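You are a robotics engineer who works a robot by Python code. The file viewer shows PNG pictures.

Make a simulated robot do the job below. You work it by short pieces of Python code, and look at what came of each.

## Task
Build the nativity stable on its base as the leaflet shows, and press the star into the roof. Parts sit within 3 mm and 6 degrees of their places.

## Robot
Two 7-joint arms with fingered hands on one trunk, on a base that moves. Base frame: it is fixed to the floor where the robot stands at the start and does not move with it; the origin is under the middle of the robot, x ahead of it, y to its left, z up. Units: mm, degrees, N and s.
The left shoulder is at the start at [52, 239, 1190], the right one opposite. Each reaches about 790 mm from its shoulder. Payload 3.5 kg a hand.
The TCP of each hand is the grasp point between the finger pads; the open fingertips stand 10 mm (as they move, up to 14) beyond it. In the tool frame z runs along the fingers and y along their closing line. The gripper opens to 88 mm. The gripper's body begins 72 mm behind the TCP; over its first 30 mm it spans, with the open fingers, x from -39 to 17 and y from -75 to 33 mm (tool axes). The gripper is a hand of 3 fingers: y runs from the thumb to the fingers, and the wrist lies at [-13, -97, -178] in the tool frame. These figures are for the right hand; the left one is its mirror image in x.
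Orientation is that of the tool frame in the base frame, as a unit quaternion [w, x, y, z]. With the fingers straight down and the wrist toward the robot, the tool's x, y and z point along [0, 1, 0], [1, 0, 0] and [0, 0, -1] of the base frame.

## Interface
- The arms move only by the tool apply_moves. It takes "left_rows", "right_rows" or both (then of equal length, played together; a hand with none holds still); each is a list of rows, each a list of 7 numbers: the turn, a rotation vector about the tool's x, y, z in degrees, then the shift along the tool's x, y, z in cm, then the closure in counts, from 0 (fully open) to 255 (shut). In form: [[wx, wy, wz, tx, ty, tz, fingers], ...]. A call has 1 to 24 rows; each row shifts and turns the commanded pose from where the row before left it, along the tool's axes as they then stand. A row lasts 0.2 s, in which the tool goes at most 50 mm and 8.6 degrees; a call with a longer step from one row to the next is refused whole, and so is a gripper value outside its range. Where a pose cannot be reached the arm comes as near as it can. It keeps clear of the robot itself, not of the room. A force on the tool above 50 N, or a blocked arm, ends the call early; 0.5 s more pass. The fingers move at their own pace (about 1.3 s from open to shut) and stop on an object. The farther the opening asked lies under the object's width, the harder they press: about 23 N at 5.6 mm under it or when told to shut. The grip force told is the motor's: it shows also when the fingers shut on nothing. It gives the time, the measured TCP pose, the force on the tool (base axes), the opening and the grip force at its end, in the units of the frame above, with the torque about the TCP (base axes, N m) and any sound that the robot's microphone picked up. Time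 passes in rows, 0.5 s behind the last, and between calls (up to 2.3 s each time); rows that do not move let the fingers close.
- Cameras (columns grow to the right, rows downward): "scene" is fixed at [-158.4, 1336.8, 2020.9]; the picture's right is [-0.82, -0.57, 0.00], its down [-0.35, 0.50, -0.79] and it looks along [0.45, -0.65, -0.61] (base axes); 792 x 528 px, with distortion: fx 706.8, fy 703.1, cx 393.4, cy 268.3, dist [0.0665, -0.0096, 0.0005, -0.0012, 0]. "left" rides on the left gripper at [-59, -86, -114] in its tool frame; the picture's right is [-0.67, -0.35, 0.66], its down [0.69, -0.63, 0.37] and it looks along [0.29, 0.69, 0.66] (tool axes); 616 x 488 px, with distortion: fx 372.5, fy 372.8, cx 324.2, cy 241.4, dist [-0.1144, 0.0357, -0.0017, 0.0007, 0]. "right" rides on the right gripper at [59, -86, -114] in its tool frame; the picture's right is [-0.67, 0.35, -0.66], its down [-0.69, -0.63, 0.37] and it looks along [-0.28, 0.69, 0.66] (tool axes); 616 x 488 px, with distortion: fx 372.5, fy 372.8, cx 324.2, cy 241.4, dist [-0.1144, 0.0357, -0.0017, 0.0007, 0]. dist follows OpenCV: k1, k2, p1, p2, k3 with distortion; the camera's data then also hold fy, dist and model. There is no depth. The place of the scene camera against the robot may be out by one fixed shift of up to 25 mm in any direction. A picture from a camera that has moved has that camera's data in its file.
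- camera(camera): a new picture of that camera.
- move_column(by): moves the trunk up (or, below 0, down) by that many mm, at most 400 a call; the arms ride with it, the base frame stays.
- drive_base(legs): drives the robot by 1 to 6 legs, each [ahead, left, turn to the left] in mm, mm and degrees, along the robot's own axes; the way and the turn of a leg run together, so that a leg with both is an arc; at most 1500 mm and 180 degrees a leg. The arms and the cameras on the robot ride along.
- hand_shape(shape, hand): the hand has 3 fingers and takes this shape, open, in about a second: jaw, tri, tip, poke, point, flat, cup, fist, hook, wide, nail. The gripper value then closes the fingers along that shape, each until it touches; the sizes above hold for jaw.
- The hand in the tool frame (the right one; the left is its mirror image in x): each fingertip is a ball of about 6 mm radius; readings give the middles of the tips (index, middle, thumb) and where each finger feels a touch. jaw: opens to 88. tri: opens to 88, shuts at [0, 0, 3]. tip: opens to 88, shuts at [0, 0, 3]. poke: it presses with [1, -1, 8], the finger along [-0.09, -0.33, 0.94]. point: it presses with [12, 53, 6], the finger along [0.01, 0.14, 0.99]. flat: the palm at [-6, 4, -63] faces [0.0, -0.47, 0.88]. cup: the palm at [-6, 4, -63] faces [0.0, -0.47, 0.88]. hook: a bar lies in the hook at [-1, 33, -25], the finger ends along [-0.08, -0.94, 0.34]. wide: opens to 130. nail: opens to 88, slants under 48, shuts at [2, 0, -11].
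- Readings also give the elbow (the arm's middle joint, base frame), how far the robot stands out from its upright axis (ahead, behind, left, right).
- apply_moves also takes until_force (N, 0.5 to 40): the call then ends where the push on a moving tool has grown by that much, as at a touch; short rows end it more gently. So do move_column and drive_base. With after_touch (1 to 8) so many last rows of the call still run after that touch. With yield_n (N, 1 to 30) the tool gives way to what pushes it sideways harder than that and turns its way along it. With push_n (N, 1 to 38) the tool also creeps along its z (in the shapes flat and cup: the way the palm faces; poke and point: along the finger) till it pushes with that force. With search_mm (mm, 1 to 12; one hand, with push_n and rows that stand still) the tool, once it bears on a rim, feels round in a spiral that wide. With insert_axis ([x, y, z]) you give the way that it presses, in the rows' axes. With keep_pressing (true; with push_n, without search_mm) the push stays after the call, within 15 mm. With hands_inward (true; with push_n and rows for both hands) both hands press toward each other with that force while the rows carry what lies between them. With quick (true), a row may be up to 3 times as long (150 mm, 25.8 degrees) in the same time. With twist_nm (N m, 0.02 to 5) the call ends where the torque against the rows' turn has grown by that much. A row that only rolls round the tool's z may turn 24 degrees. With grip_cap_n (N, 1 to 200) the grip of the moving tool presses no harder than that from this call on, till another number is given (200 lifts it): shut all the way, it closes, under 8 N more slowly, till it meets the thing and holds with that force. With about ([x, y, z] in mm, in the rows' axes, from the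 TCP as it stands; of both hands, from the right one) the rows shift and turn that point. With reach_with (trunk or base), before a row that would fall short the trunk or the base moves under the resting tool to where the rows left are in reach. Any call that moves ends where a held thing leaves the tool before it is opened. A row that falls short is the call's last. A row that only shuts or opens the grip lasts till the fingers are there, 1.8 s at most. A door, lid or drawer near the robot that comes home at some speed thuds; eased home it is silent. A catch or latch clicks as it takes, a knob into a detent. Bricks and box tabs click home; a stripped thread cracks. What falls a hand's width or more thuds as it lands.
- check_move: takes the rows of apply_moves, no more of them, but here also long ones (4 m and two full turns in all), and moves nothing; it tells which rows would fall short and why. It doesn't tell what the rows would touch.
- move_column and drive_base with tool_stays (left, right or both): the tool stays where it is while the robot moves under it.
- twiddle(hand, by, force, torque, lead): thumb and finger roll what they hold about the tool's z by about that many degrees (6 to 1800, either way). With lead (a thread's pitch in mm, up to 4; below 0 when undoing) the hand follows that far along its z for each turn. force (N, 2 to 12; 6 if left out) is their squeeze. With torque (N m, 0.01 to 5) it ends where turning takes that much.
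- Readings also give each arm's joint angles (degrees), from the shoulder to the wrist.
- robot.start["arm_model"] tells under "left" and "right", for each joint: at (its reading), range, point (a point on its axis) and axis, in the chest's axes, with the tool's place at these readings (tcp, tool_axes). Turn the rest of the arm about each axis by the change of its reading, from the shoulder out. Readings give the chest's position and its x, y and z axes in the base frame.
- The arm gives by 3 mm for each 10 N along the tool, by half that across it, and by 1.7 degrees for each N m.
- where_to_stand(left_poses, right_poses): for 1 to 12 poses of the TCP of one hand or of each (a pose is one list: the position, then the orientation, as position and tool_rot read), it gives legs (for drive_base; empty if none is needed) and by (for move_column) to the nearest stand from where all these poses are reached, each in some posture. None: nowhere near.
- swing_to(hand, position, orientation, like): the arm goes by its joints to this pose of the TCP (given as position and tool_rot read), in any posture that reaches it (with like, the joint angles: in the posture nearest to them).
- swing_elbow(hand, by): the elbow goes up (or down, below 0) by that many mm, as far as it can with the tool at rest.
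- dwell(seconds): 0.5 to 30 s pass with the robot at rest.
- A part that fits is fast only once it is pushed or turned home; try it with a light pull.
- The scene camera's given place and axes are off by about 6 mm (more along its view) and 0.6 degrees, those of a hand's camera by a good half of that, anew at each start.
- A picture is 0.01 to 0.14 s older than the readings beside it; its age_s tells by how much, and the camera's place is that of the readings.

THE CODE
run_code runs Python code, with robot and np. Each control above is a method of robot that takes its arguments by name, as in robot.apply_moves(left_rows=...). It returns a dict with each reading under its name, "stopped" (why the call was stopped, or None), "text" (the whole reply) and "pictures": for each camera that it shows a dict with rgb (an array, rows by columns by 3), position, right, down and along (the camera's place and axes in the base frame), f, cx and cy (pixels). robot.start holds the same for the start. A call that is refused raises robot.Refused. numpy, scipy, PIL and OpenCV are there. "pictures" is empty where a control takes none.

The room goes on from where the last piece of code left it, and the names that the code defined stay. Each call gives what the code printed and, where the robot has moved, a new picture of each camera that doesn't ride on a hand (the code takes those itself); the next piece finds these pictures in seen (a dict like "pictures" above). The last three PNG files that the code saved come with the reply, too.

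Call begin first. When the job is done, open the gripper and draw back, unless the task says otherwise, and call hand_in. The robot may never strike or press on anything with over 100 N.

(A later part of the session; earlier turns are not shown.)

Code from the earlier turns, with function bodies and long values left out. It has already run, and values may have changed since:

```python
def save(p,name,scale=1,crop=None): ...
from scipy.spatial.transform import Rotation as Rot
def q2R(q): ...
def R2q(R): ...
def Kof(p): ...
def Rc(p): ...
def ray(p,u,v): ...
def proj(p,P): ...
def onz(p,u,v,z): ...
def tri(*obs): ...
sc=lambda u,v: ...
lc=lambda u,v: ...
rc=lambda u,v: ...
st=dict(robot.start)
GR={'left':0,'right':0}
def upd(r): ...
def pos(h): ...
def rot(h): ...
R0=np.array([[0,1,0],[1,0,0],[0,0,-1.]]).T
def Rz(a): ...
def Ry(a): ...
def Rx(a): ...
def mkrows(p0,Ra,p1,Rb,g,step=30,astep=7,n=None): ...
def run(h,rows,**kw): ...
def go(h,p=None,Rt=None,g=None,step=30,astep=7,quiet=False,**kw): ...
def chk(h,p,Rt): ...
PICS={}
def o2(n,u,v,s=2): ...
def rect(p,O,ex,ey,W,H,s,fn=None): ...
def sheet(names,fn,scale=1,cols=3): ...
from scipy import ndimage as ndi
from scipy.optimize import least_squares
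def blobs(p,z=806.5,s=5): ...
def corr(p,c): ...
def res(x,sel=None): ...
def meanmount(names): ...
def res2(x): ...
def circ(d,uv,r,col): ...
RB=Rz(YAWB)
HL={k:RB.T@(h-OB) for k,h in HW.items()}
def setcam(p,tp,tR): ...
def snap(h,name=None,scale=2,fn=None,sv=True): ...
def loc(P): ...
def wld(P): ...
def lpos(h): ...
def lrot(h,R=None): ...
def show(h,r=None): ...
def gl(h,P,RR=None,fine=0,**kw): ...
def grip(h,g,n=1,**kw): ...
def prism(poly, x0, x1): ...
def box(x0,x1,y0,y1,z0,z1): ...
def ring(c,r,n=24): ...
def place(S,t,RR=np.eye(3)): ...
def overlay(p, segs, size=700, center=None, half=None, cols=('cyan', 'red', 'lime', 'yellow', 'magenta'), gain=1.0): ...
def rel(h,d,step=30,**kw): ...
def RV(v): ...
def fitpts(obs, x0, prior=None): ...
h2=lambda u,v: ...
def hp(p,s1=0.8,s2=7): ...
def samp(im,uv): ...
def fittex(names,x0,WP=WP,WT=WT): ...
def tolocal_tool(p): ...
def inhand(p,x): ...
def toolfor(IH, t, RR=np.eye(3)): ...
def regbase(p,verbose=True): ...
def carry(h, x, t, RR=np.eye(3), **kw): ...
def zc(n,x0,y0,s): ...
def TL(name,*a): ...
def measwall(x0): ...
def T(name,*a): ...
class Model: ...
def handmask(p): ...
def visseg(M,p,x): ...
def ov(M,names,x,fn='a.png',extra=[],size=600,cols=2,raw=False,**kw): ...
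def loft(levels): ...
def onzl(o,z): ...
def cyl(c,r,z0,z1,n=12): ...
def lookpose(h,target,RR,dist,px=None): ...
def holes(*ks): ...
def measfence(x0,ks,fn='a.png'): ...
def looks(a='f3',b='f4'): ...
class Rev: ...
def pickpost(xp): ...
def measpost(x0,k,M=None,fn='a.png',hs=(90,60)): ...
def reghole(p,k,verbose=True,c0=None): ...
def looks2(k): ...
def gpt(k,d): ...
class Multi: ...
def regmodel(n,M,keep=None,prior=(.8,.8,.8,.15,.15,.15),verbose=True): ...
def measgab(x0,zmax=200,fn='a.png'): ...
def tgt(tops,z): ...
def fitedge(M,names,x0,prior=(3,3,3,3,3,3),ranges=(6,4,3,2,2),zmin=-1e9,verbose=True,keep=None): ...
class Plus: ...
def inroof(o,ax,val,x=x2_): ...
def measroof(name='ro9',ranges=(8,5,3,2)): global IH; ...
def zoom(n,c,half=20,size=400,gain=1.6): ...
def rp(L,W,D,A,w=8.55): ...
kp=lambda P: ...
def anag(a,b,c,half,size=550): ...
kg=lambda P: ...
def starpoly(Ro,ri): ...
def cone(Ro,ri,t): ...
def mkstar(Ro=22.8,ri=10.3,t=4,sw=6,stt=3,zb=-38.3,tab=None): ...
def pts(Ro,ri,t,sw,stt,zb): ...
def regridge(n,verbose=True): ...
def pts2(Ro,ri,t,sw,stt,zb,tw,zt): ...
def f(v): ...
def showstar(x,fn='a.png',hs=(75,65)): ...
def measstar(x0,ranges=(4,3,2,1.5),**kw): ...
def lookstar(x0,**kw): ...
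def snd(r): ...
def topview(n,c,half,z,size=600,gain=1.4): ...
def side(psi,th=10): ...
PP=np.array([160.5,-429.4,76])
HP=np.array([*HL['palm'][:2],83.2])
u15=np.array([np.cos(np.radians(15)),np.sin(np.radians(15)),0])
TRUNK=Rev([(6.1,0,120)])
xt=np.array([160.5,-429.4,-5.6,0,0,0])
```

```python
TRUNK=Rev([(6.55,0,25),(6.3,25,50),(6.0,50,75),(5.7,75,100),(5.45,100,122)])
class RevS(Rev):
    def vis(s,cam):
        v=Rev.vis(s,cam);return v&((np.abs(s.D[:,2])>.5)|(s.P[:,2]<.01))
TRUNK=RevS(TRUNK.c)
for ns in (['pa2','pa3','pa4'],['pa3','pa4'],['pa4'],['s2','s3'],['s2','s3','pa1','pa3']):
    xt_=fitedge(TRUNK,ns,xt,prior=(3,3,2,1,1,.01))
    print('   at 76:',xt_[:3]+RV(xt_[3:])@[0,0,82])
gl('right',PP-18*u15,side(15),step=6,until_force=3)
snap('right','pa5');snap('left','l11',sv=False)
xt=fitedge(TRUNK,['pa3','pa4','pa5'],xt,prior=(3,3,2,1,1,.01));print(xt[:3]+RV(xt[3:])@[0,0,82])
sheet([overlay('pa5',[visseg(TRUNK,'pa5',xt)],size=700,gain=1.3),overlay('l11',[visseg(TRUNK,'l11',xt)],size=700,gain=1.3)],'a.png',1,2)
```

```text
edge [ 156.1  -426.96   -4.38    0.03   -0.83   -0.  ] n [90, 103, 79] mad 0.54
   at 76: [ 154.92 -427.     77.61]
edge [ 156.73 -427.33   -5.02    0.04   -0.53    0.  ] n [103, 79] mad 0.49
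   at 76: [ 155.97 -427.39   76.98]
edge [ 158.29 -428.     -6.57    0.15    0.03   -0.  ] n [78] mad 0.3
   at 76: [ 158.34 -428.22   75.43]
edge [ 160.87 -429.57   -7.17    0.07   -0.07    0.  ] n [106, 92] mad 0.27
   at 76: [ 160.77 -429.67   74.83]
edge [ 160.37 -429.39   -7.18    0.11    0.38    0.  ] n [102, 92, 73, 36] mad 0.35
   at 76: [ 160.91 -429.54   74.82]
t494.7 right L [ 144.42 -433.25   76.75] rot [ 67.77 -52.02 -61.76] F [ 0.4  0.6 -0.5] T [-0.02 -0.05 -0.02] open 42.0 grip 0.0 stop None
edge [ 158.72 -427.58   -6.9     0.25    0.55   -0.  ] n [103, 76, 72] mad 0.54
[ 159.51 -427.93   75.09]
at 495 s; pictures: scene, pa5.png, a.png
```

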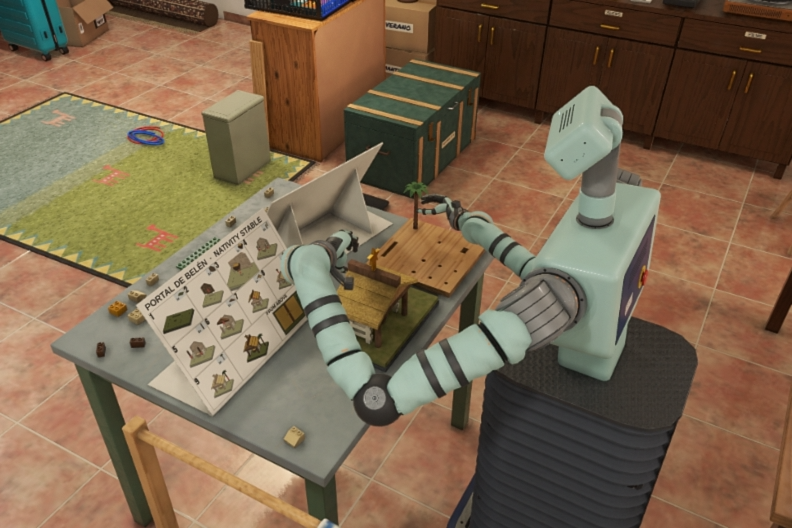

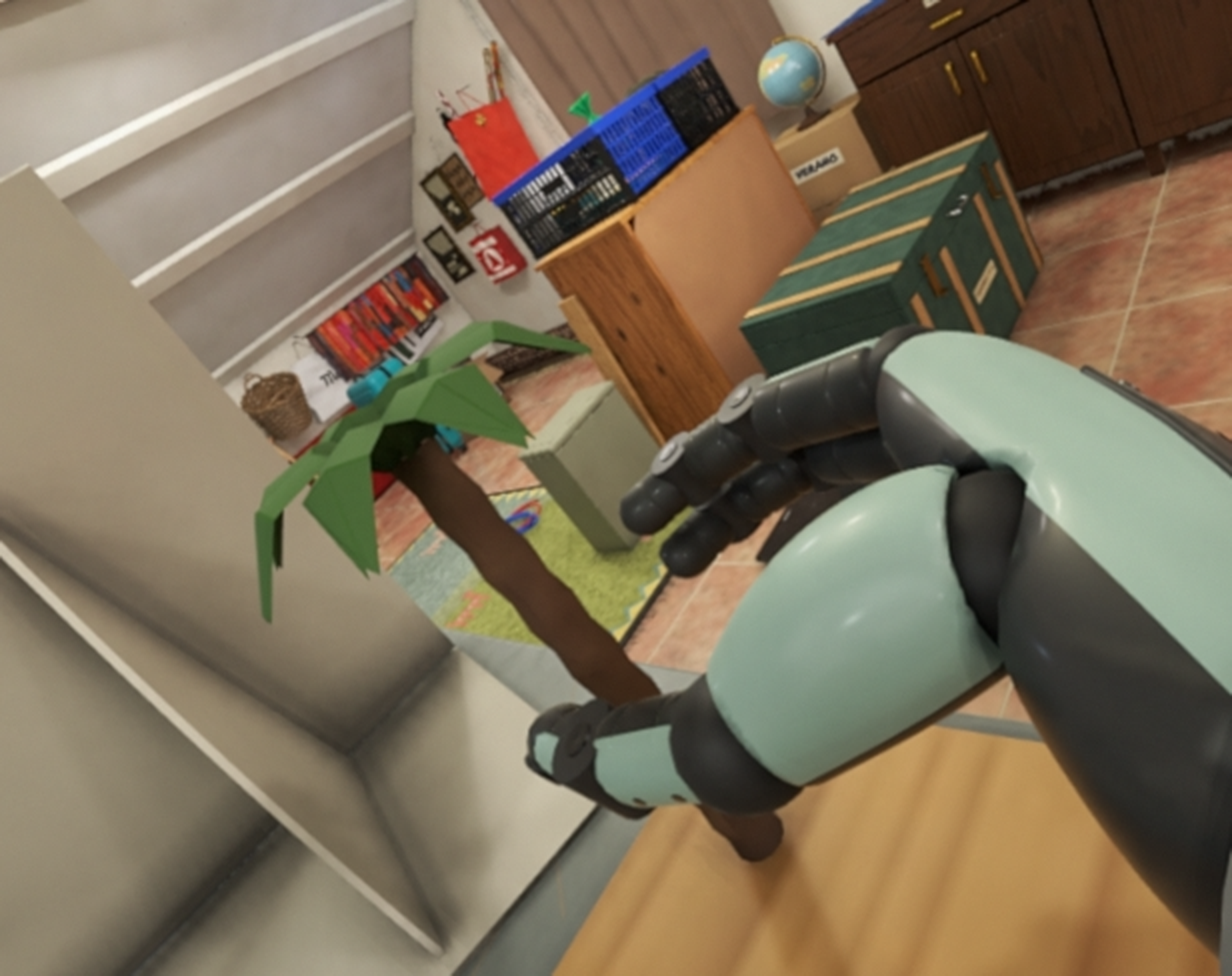

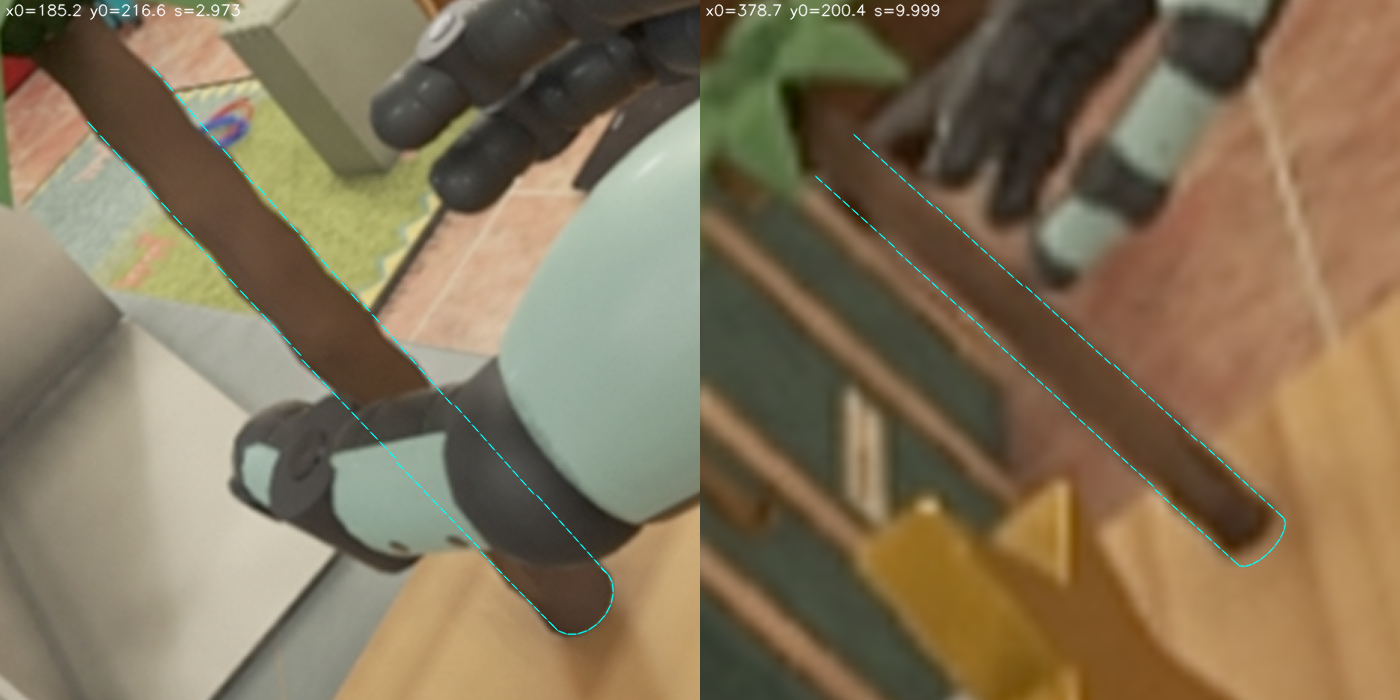

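```python
tg=np.array([159.6,-428.2,77])-2*u15
gl('right',tg,side(15),step=3,until_force=3)
d=tg-lpos('right');print(d)
if np.abs(d[:2]).max()>0.7: rel('right',d*0.7,step=1,until_force=3)
grip('right',185,n=2)
snap('right','pa6',sv=False)
xt6=fitedge(TRUNK,['pa6'],xt,prior=(1.5,1.5,1,1,1,.01));t,Rt=tolocal_tool(PICS['pa6']);print('trunk in tool',Rt.T@(xt6[:3]+RV(xt6[3:])@[0,0,84]-t))
snap('left','l11',sv=False)
sheet([overlay('pa6',[visseg(TRUNK,'pa6',xt6)],size=700,gain=1.3),overlay('l11',[visseg(TRUNK,'l11',xt6)],size=700,gain=1.3)],'a.png',1,2)
```

```text
t496.0 right L [ 155.18 -428.57   77.25] rot [ 67.77 -52.02 -61.76] F [ 1.3 -0.3  0.3] T [-0.01  0.02 -0.04] open 42.0 grip 0.0 stop None
[ 2.49 -0.15 -0.25]
t496.8 right L [ 158.31 -428.34   77.45] rot [ 67.77 -52.02 -61.76] F [-0.  -0.2  0.7] T [-0.01  0.    0.03] open 42.0 grip 0.2 stop None
t498.2 right L [ 158.21 -428.33   77.45] rot [ 67.77 -52.02 -61.76] F [-0.2  0.1  1. ] T [-0.03 -0.03  0.03] open 24.7 grip 0.0 stop None
    {'left_mean force': [-0.13, 0.1, 0.03], 'right_mean force': [-0.08, -0.22, -0.16]}
    tips [[7.1, 17.9, 2.9], [-6.7, 18.3, 3.8], [0.0, -18.0, 2.3]]
edge [ 157.99 -426.83   -7.14    0.4     0.55   -0.  ] n [73] mad 0.53
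trunk in tool [ 0.04 -0.87  0.75]
at 498 s; pictures: scene, a.png
```

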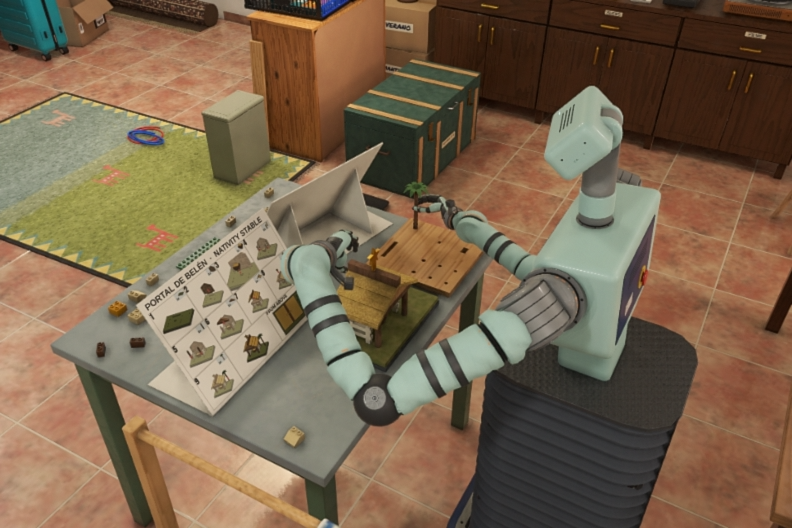

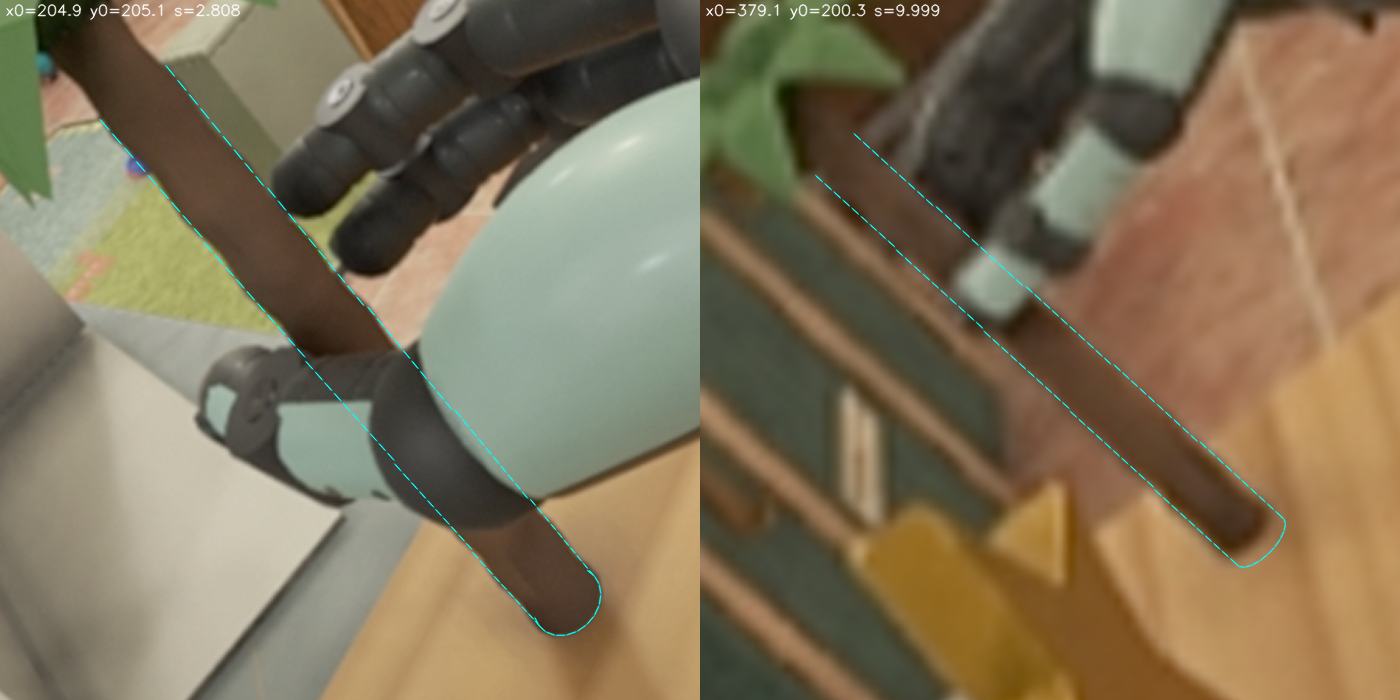

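```python
rel('right',-1.0*u15+[0,0.4,0],step=1)
r=grip('right',255,n=6,grip_cap_n=7)
snap('right','pa7',sv=False)
xt7=fitedge(TRUNK,['pa7'],xt6,prior=(1.5,1.5,1,1,1,.01));t,Rt=tolocal_tool(PICS['pa7']);print('trunk in tool',Rt.T@(xt7[:3]+RV(xt7[3:])@[0,0,84]-t))
sheet([overlay('pa7',[visseg(TRUNK,'pa7',xt7)],size=700,gain=1.3),overlay('pa7',[visseg(TRUNK,'pa7',xt6)],size=700,gain=1.3,cols=())],'a.png',1,2)
```

```text
t498.9 right L [ 157.14 -429.04   77.65] rot [ 67.77 -52.02 -61.76] F [-0.2  0.  -0.3] T [ 0.04  0.01 -0.04] open 25.2 grip 0.0 stop None
t500.8 right L [ 156.83 -429.12   77.55] rot [ 67.62 -52.04 -61.79] F [-0.1 -0.6 -0.1] T [-0.04  0.03  0.01] open 8.7 grip 7.4 stop None
    {'left_mean force': [-0.07, 0.04, -0.02], 'right_mean force': [0.05, -0.16, 0.21], 'right_touch': [[7.4, 5.0, 2.8], [-7.4, 5.8, 3.8], [-0.7, -7.8, 3.4]]}
    tips [[6.8, 9.0, 2.9], [-8.4, 10.0, 2.9], [-0.2, -11.0, 2.2]]
edge [ 158.56 -425.86   -6.94    0.47    0.48   -0.  ] n [72] mad 0.52
trunk in tool [ 0.58 -1.53  2.76]
at 501 s; pictures: scene, a.png
```

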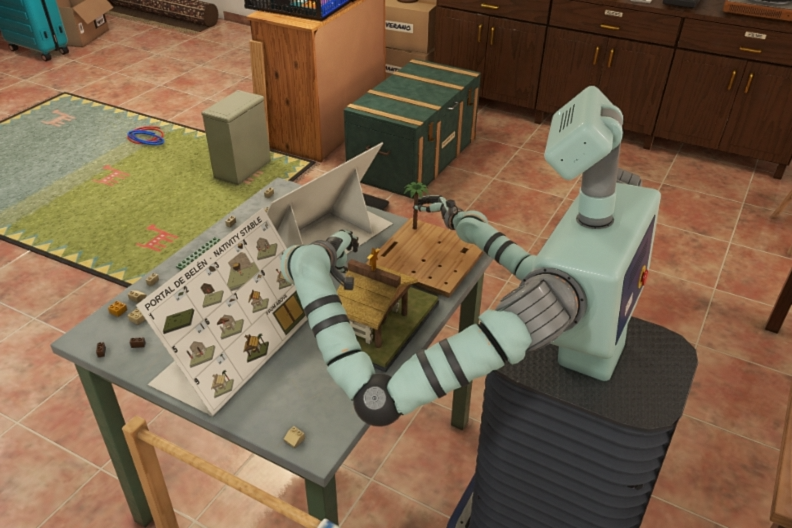

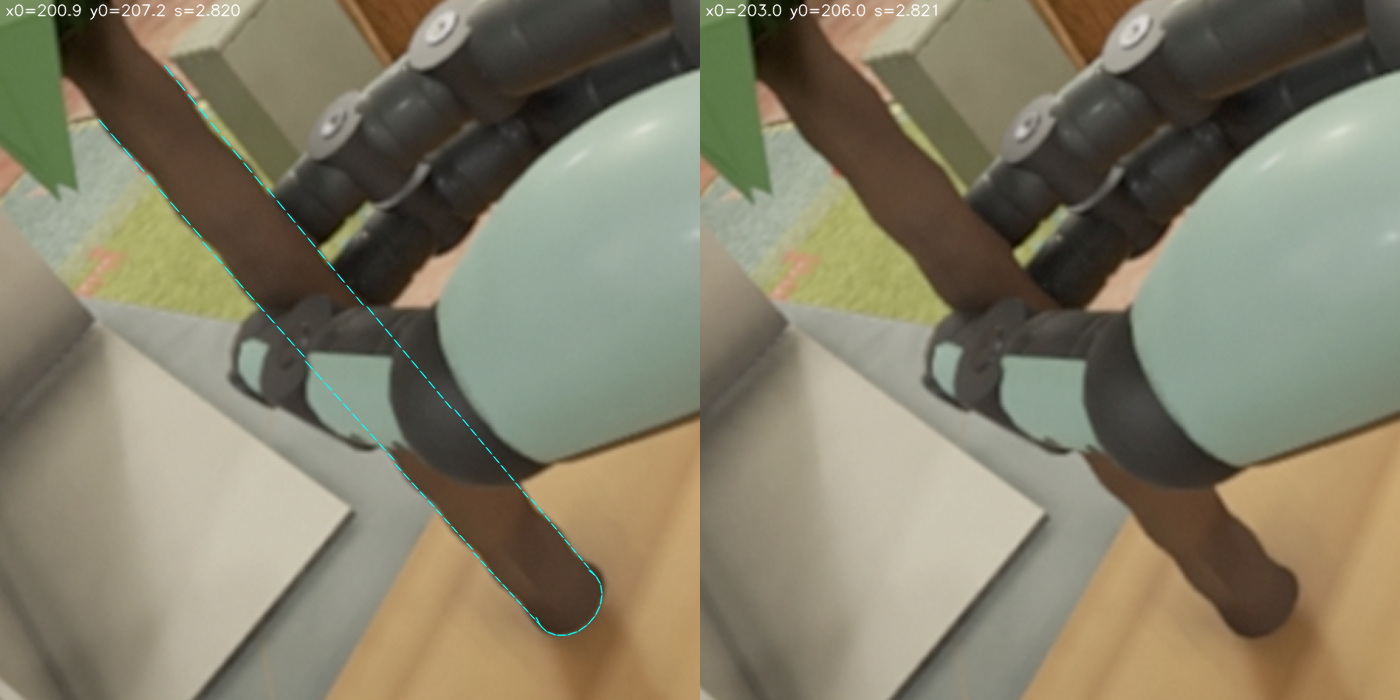

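```python
r=rel('right',[0,0,7],step=1.5,until_force=6)
snap('right','pa8',sv=False)
r=rel('right',[0,0,9],step=1.5,until_force=6)
snap('right','pa9',sv=False)
r=upd(robot.dwell(seconds=2));print(r.get('right_touch'),r['right_fingertips'],r['right_opening'])
snap('right','pa10',sv=False)
sheet([zoom(n,(335,335),135,550,1.4) for n in('pa8','pa9','pa10')],'a.png',1,3)
```

```text
t502.2 right L [ 157.87 -429.91   84.25] rot [ 67.62 -52.04 -61.79] F [ 0.2 -0.6 -0.5] T [ 0.02 -0.03 -0.01] open 8.7 grip 7.0 stop None
    {'right_touch': [[6.9, 4.6, 2.5], [-7.6, 6.4, 3.8], [0.8, -6.5, 2.5]]}
t503.8 right L [ 157.08 -430.85   93.65] rot [ 67.77 -52.02 -61.76] F [-0.9  0.1 -0.4] T [0.   0.01 0.  ] open 8.7 grip 6.5 stop None
    {'right_touch': [[6.9, 4.6, 2.8], [-6.8, 5.7, 3.6], [-0.1, -7.4, 3.7]]}
[[7.3, 5.3, 3.4], [-7.1, 6.2, 4.0], [-0.1, -7.1, 3.6]] [[6.8, 9.0, 2.9], [-7.5, 9.8, 3.0], [-0.2, -11.0, 2.2]] 9.0
at 506 s; pictures: scene, a.png
```

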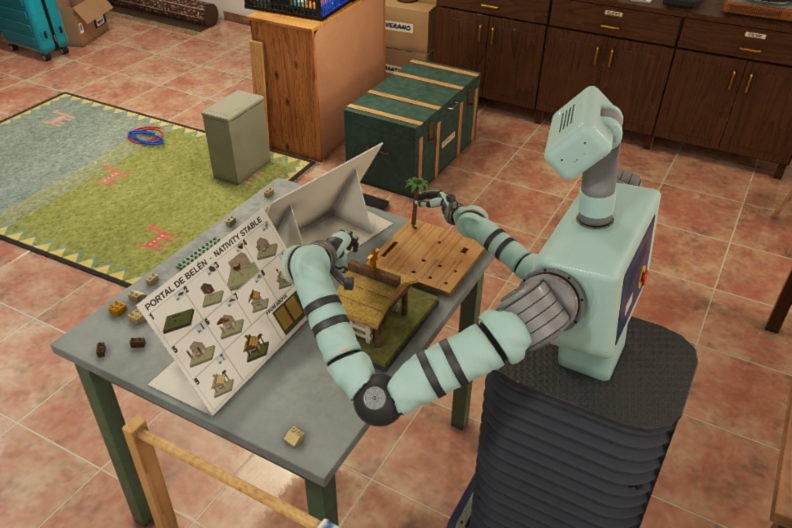

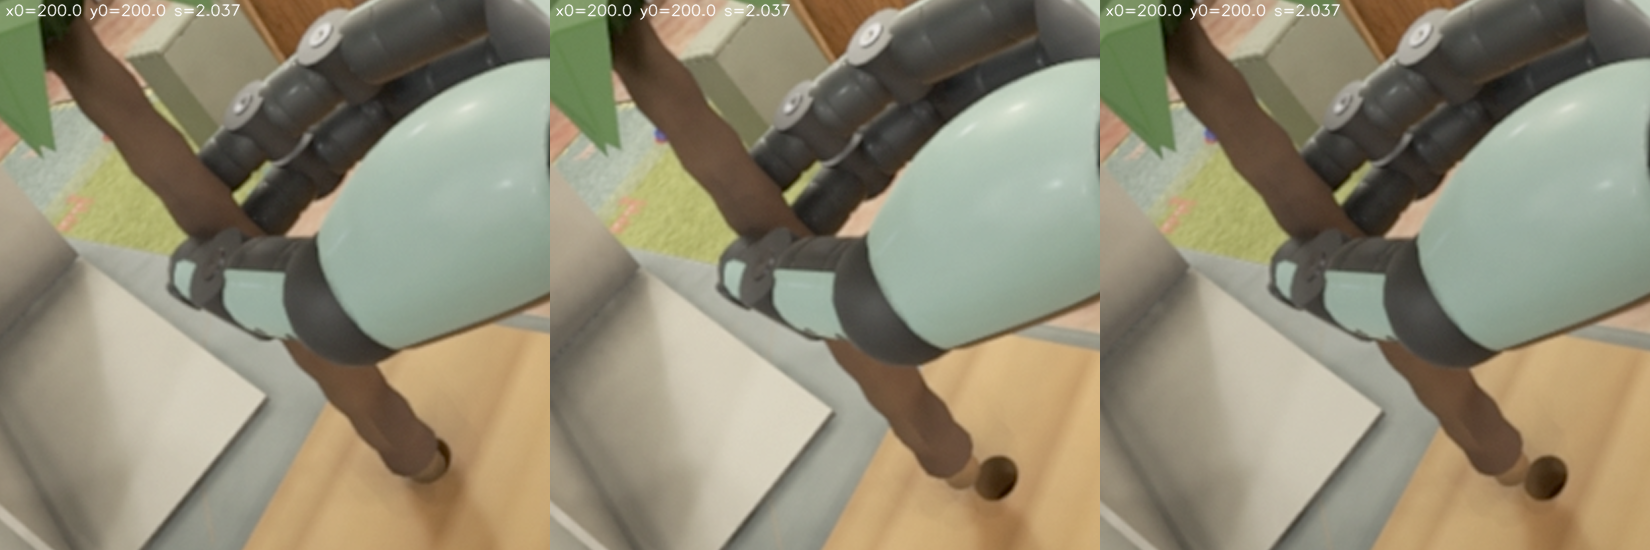

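```python
rel('right',[0,0,25],step=6)
gl('right',[110,-380,120],side(30),step=10,astep=4)
chk('right',wld([80,-220,118]),RB@side(60)@R0)
gl('right',[80,-220,118],side(60),step=10,astep=4)
print(st['right_joint angles'],loc(np.array(st['right_elbow'])))
snap('right','pa11')
for RRc in (Rz(-10)@Ry(-25),Rz(-25)@Ry(-25),Rz(-20)@Ry(-35)):
    P=lookpose('left',[75,-146,20],RRc,360,px=(470,260));chk('left',wld(P),RB@RRc@R0)
```

```text
t507.3 right L [ 156.34 -429.07  118.75] rot [ 67.62 -52.04 -61.79] F [-0.   0.7  0.2] T [ 0.01 -0.01  0.01] open 9.0 grip 7.1 stop None
    {'right_touch': [[7.1, 5.0, 2.6], [-7.3, 5.9, 3.1], [-0.8, -6.7, 3.2]]}
t509.2 right L [ 110.24 -380.25  120.15] rot [ 71.91 -41.16 -49.56] F [-0.4 -0.1  0. ] T [-0.02 -0.01 -0.01] open 9.0 grip 7.0 stop None
    {'right_touch': [[7.5, 5.3, 2.5], [-6.9, 5.4, 5.3], [0.6, -7.3, 2.8]]}
every row is in reach
right fingertips at the last pose, as now bent (base frame): [[665.0, 59.0, 928.0], [664.0, 57.0, 914.0], [646.0, 66.0, 922.0]]
t512.8 right L [  81.53 -219.21  117.45] rot [ 77.96 -21.48 -25.16] F [-0.3  1.  -0.1] T [-0.03  0.03  0.  ] open 9.0 grip 6.9 stop None
    {'right_touch': [[6.8, 5.5, 3.2], [-7.1, 4.9, 3.9], [-0.7, -7.0, 2.8]]}
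[8.1, 31.3, -14.5, 105.9, 32.8, -18.6, 91.3] [-360.82 -419.63  119.45]
cam [-215.92 -113.24  229.5 ] tcp [-79.99 -75.9  163.63] dir [ 0.81 -0.09 -0.58]
every row is in reach
left fingertips at the last pose, as now bent (base frame): [[503.0, 179.0, 976.0], [505.0, 194.0, 976.0], [459.0, 190.0, 956.0]]
cam [-197.53  -39.06  229.5 ] tcp [-56.57 -38.18 163.63] dir [ 0.76 -0.3  -0.58]
every row is in reach
left fingertips at the last pose, as now bent (base frame): [[519.0, 213.0, 976.0], [526.0, 227.0, 976.0], [480.0, 235.0, 956.0]]
cam [-235.83  -52.29  175.58] tcp [-86.55 -42.38 132.82] dir [ 0.86 -0.26 -0.43]
every row is in reach
left fingertips at the last pose, as now bent (base frame): [[489.0, 208.0, 949.0], [494.0, 223.0, 950.0], [452.0, 226.0, 922.0]]
at 513 s; pictures: scene, pa11.png
```

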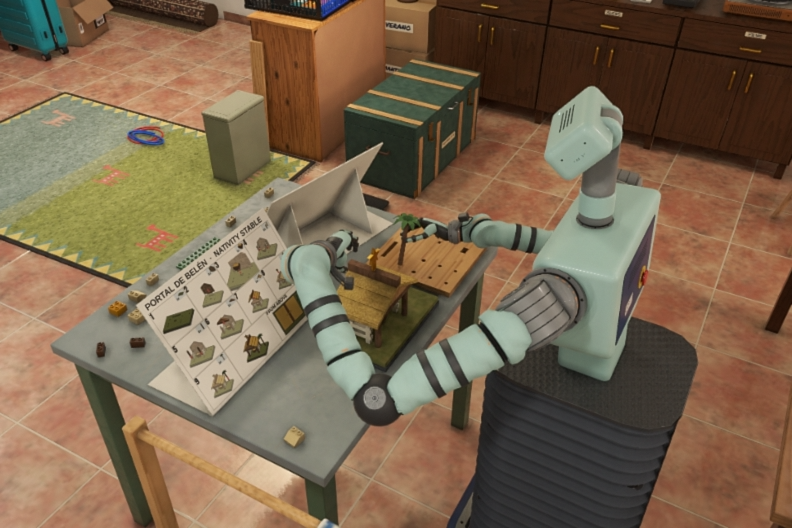

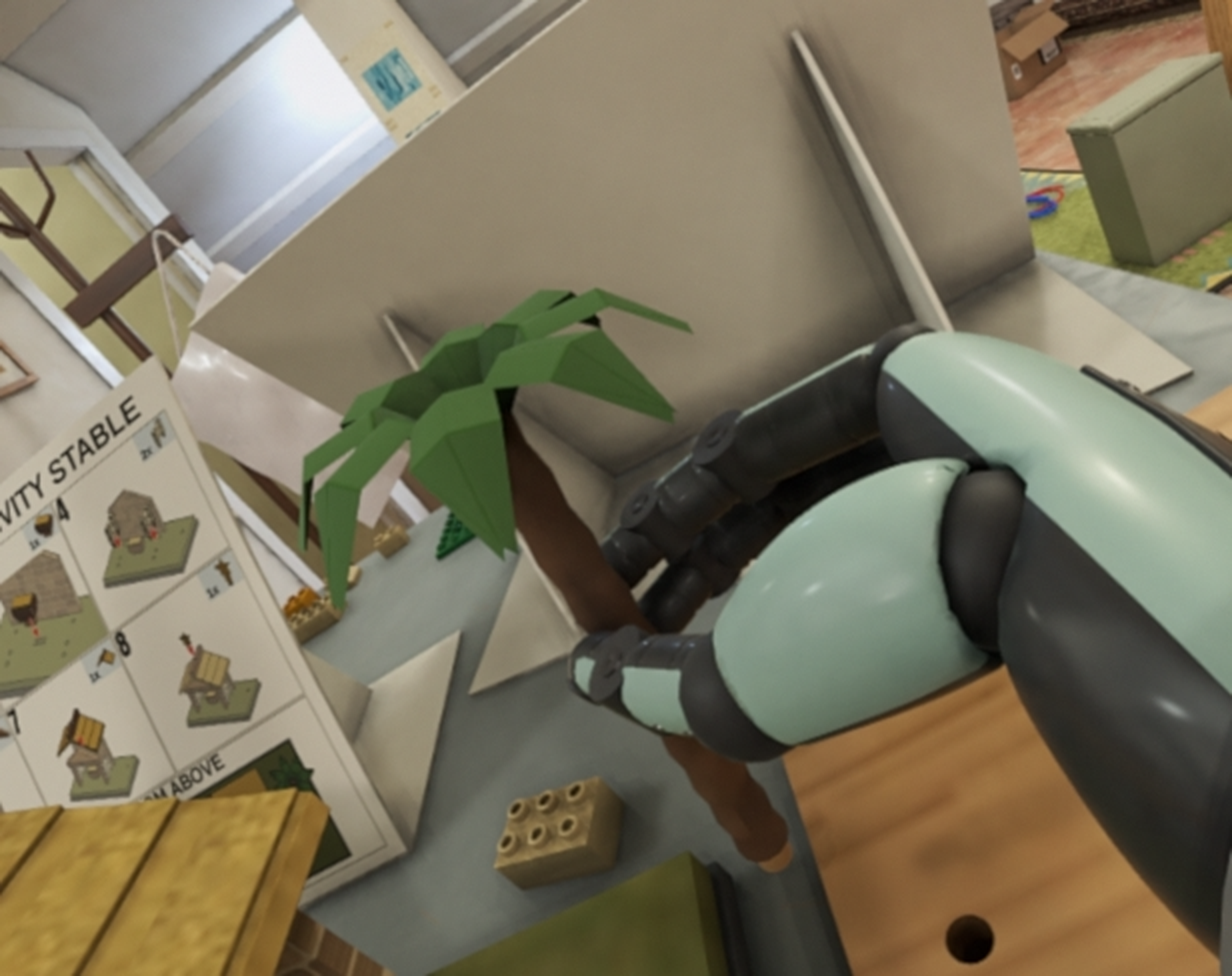

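```python
snap('left','l12')
def inh(n,x):
    t,Rt=tolocal_tool(PICS[n]);ax=Rt.T@RV(x[3:])@[0,0,1];print(n,'axis in tool',ax,'pitch',np.degrees(np.arctan2(ax[2],ax[0])).round(1),'side',np.degrees(np.arcsin(ax[1])).round(1),'pt84',Rt.T@(x[:3]+RV(x[3:])@[0,0,84]-t))
inh('pa7',xt7)
sheet([zoom('pa11',(300,300),170,700,1.4),zoom('pa10',(300,300),170,700,1.4),zoom('l12',[81,-219,100],90,700,1.4),zoom('pa11',(380,410),40,700,1.4)],'a.png',1,2)
```

```text
pa7 axis in tool [ 0.99  0.01 -0.16] pitch -9.4 side 0.6 pt84 [ 0.58 -1.53  2.76]
at 513 s; pictures: l12.png, a.png
```

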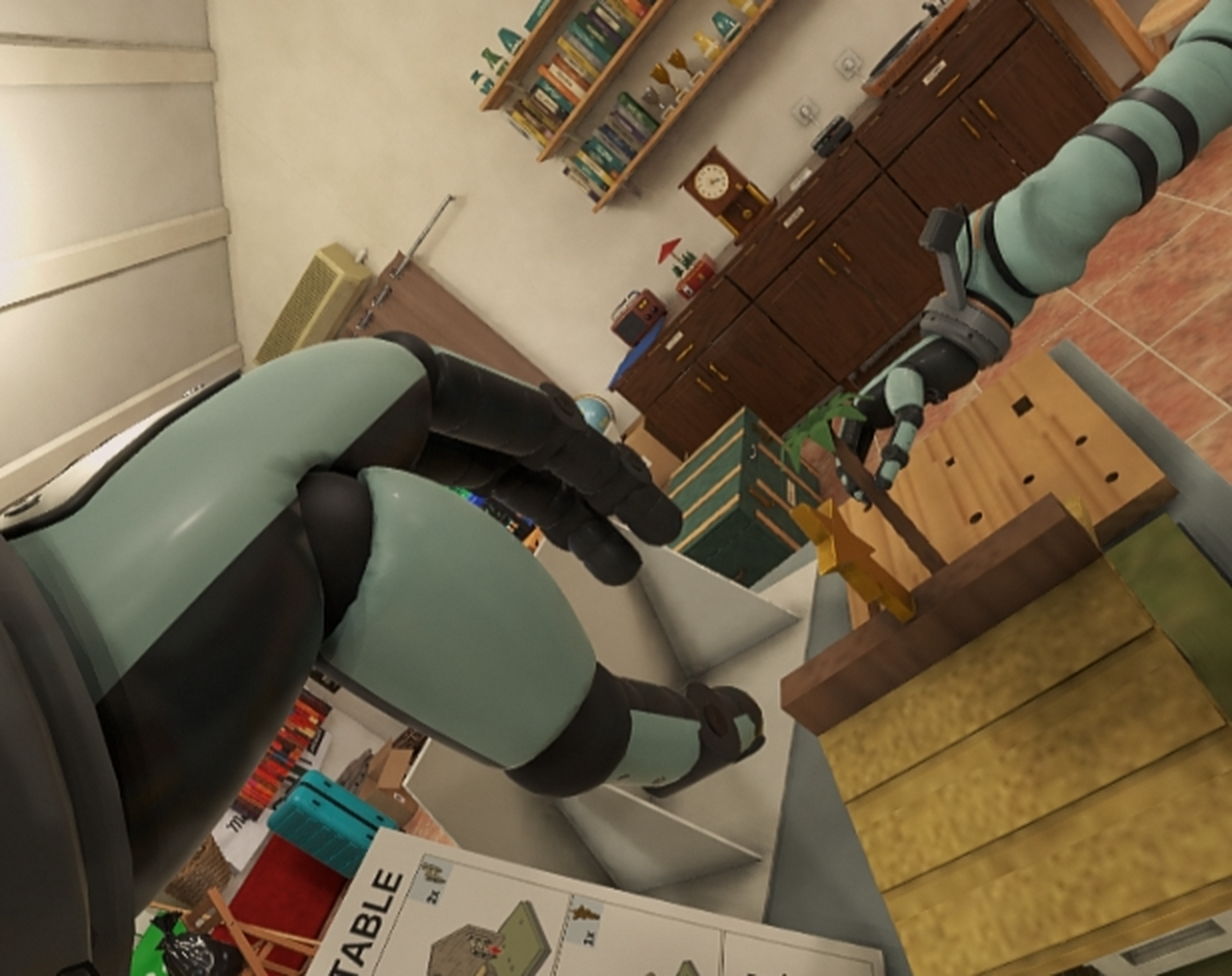

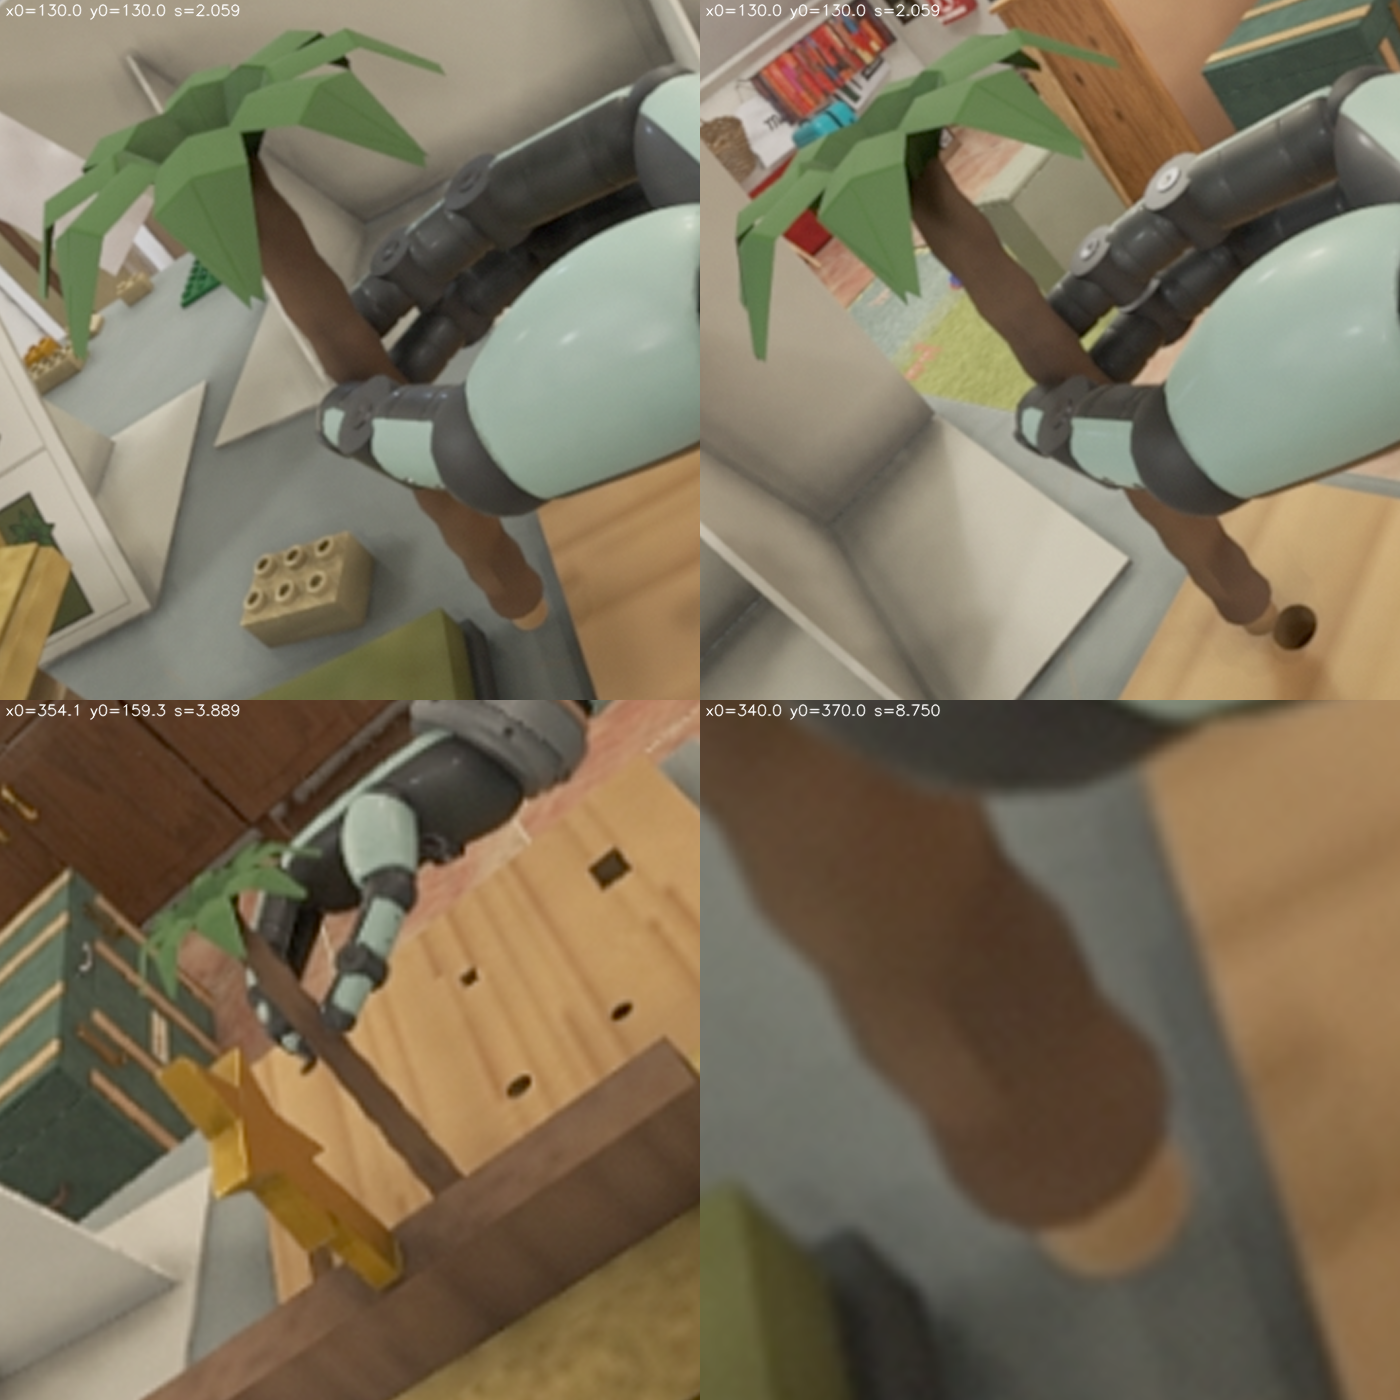

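```python
PALM=RevS(TRUNK.c+[(4.9,-11,0)])
class RevP(Rev):
    def vis(s,cam):
        v=Rev.vis(s,cam);return v&((np.abs(s.D[:,2])>.5)|(s.P[:,2]<.01))&(s.P[:,2]<100)
PALM=RevP(TRUNK.c+[(4.9,-10.5,0)])
G0=np.array([0.3,-1.0,3.0])
def palmpose(n,pitch,sd,slide=0,G=G0):
    t,Rt=tolocal_tool(PICS[n]);a=np.radians([pitch,sd]);ax=Rt@np.array([np.cos(a[0])*np.cos(a[1]),np.sin(a[1]),np.sin(a[0])*np.cos(a[1])])
    rv=np.cross([0,0,1],ax);rv=np.degrees(rv/np.linalg.norm(rv)*np.arccos(ax[2]))
    return np.r_[t+Rt@G-ax*(84+slide),rv]
def fitheld(n,v0,names=None,ranges=(6,4,3,2),Gs=0.5):
    # edge fit with the axis tied to the grasp point
    names=names or [n];v=np.array([*v0,0,0],float)[:5];v0=v.copy()
    ims={m:ndi.gaussian_filter(np.sqrt(PICS[m]['rgb'].astype(float)),(.6,.6,0)) for m in names};hm={m:handmask(PICS[m]) for m in names}
    X=lambda v:palmpose(n,v[0],v[1],v[2],G0+[0,v[3],v[4]])
    for rg in ranges:
        x=X(v);D=[]
        for m in names:
            p=PICS[m];Rm=RV(x[3:]);k=PALM.vis(Rm.T@(loc(p['position'])-x[:3]));k&=((PALM.P@Rm.T+x[:3])[:,2]>0)|(x[1]<-300)
            P=PALM.P[k];uv=proj(p,wld(P@Rm.T+x[:3]));t=proj(p,wld((P+PALM.D[k]*.5)@Rm.T+x[:3]))-uv;t/=np.linalg.norm(t,axis=1)[:,None]+1e-9;nn=np.c_[-t[:,1],t[:,0]]
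            ss=np.arange(-rg-.5,rg+.51,.25);Q=uv[:,None]+ss[None,:,None]*nn[:,None]
            val=np.stack([sum(samp(ims[m][...,c],(Q+j*t[:,None]).reshape(-1,2)) for j in(-1,0,1)).reshape(len(P),-1)/3 for c in range(3)],-1)
            g=np.linalg.norm(val[:,4:]-val[:,:-4],axis=2);sc_=ss[2:-2];j=np.argmax(g*np.exp(-.5*(sc_/(rg*1.2))**2),1);gm=g[np.arange(len(P)),j]
            ok=(gm>.3)&(j>0)&(j<len(sc_)-1)&(samp(hm[m].astype(float),uv)<.5)
            D.append((p,P[ok],(uv+sc_[j][:,None]*nn)[ok],nn[ok],np.sqrt(np.minimum(gm[ok],1.2))*np.where(P[ok][:,2]<.01,1.6,1)))
        fs=max(.8,rg/3)
        def f(v):
            x=X(v);r=np.concatenate([((proj(p,wld(P@RV(x[3:]).T+x[:3]))-q)*nn).sum(1)*w for p,P,q,nn,w in D])
            return np.r_[.6*np.sign(r)*fs*np.sqrt(np.log1p((r/fs)**2)),(v-v0)/[5,3,.7,Gs,Gs]]
        v=least_squares(f,v).x
    x=X(v);print(n,'v',v,'x',x,'peg',x[:3]+RV(x[3:])@[0,0,-11]);return v,x
res={}
for n,v0 in (('pa9',(-10,.6,0)),('pa10',(-10.5,.6,0)),('pa11',(-16,0,0))): res[n]=fitheld(n,v0)
v,x=fitheld('pa11',res['pa11'][0][:3],['pa11','l12'])
sheet([overlay(n,[visseg(PALM,n,res[n][1])],size=600,gain=1.3) for n in res]+[overlay('l12',[visseg(PALM,'l12',res['pa11'][1])],size=600,gain=1.3)],'a.png',1,2)
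```

```text
pa9 v [-12.01   1.64   0.03  -0.18   0.06] x [ 163.43 -425.06    9.28    2.18   -1.82    0.  ] peg [ 163.77 -424.64   -1.7 ]
pa10 v [-12.13   1.25   0.01  -0.15   0.06] x [ 163.76 -425.61    9.2     1.83   -2.04    0.  ] peg [ 164.15 -425.26   -1.79]
pa11 v [-17.61   0.75  -0.02  -0.2    0.15] x [  88.   -206.41   33.92    6.77   -3.43    0.  ] peg [  88.66 -205.12   23.02]
pa11 v [-17.89   0.55   0.48  -0.09   0.24] x [  88.64 -206.13   33.46    6.91   -3.75    0.  ] peg [  89.36 -204.81   22.56]
at 513 s; pictures: a.png
```

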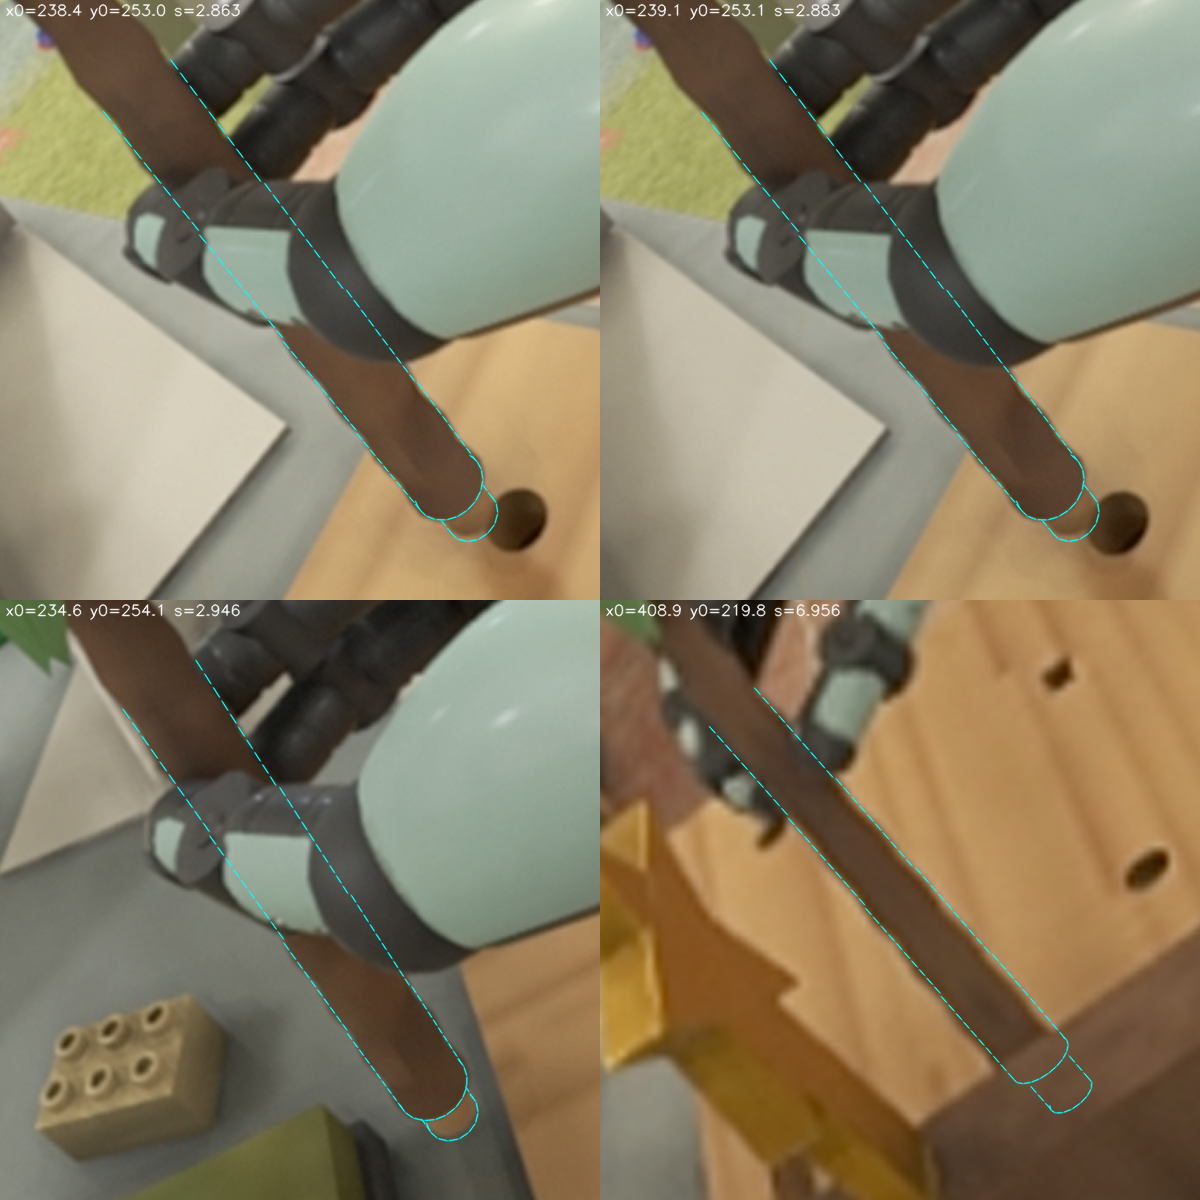

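```python
RRv=Rz(-22)@Ry(-27)
gl('left',[-60,60,270],Rz(-45)@Ry(-28),step=25)
gl('left',[-88,-25,182],RRv,step=20,until_force=4)
from scipy.spatial.transform import Slerp
def smooth(h,p,Rt,n,**kw):
    p0,Ra=pos(h),rot(h);s=np.linspace(0,1,n+1);s=(1-np.cos(np.pi*s))/2
    sl_=Slerp([0,1],Rot.from_matrix([Ra,Rt]));rows=[]
    for a,b in zip(s[:-1],s[1:]):
        A=sl_(min(a,1)).as_matrix();B=sl_(min(b,1)).as_matrix()
        rows+=mkrows(p0+(p-p0)*a,A,p0+(p-p0)*b,B,GR[h],n=1)
    r=run(h,rows,**kw);show(h,r);return r
def scarry(x,t,n,**kw):
    dR=RV(x[3:]).T;P=np.array(t,float)+dR@(lpos('right')-x[:3])
    return smooth('right',wld(P),RB@dR@RB.T@rot('right'),n,**kw)
snap('right','f3',sv=False);snap('left','f4')
v,x=fitheld('f3',(-17.7,.6,0.2))
print(mkrows(pos('right'),rot('right'),pos('right')+[0,0,1],rot('right'),GR['right'],n=1))
sheet([overlay(n,[visseg(PALM,n,x),holes('palm')],size=700,gain=1.3) for n in('f3','f4')],'a.png',1,2)
```

```text
t514.3 left L [-53.89  62.64 270.95] rot [-11.68 -26.18 -45.91] F [-0.1  0.1 -0.9] T [0.   0.02 0.01] open 37.1 grip 0.0 stop None
    {'left hand out of reach, approached as far as the arm can': 'row 5 (row 5: joint 4 at its end (1 is at the shoulder); short by 6.0 mm and 2.0 degrees)', 'right_touch': [[6.7, 5.1, 2.6], [-6.6, 3.8, 3.7], [0.8, -7.0, 2.9]]}
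t514.9 left L [-55.47  60.67 268.95] rot [-11.76 -26.25 -45.65] F [-0.8  0.6 -0.5] T [-0.01  0.    0.  ] open 37.1 grip 0.1 stop None
    {'left hand out of reach, approached as far as the arm can': 'row 1 (row 1: joint 4 at its end (1 is at the shoulder); short by 16.0 mm and 3.0 degrees)', 'right_touch': [[6.7, 5.8, 3.3], [-6.9, 4.4, 4.0], [1.3, -6.8, 3.1]]}
f3 v [-18.99   2.     0.14  -0.45   0.33] x [  86.42 -203.55   33.45    8.69   -2.96    0.  ] peg [  86.99 -201.88   22.59]
[[0.0, 0.0, 0.0, 0.09849064375073728, 0.00022373422213868842, -0.017307311650374784, 255.0]]
at 515 s; pictures: scene, f4.png, a.png
```

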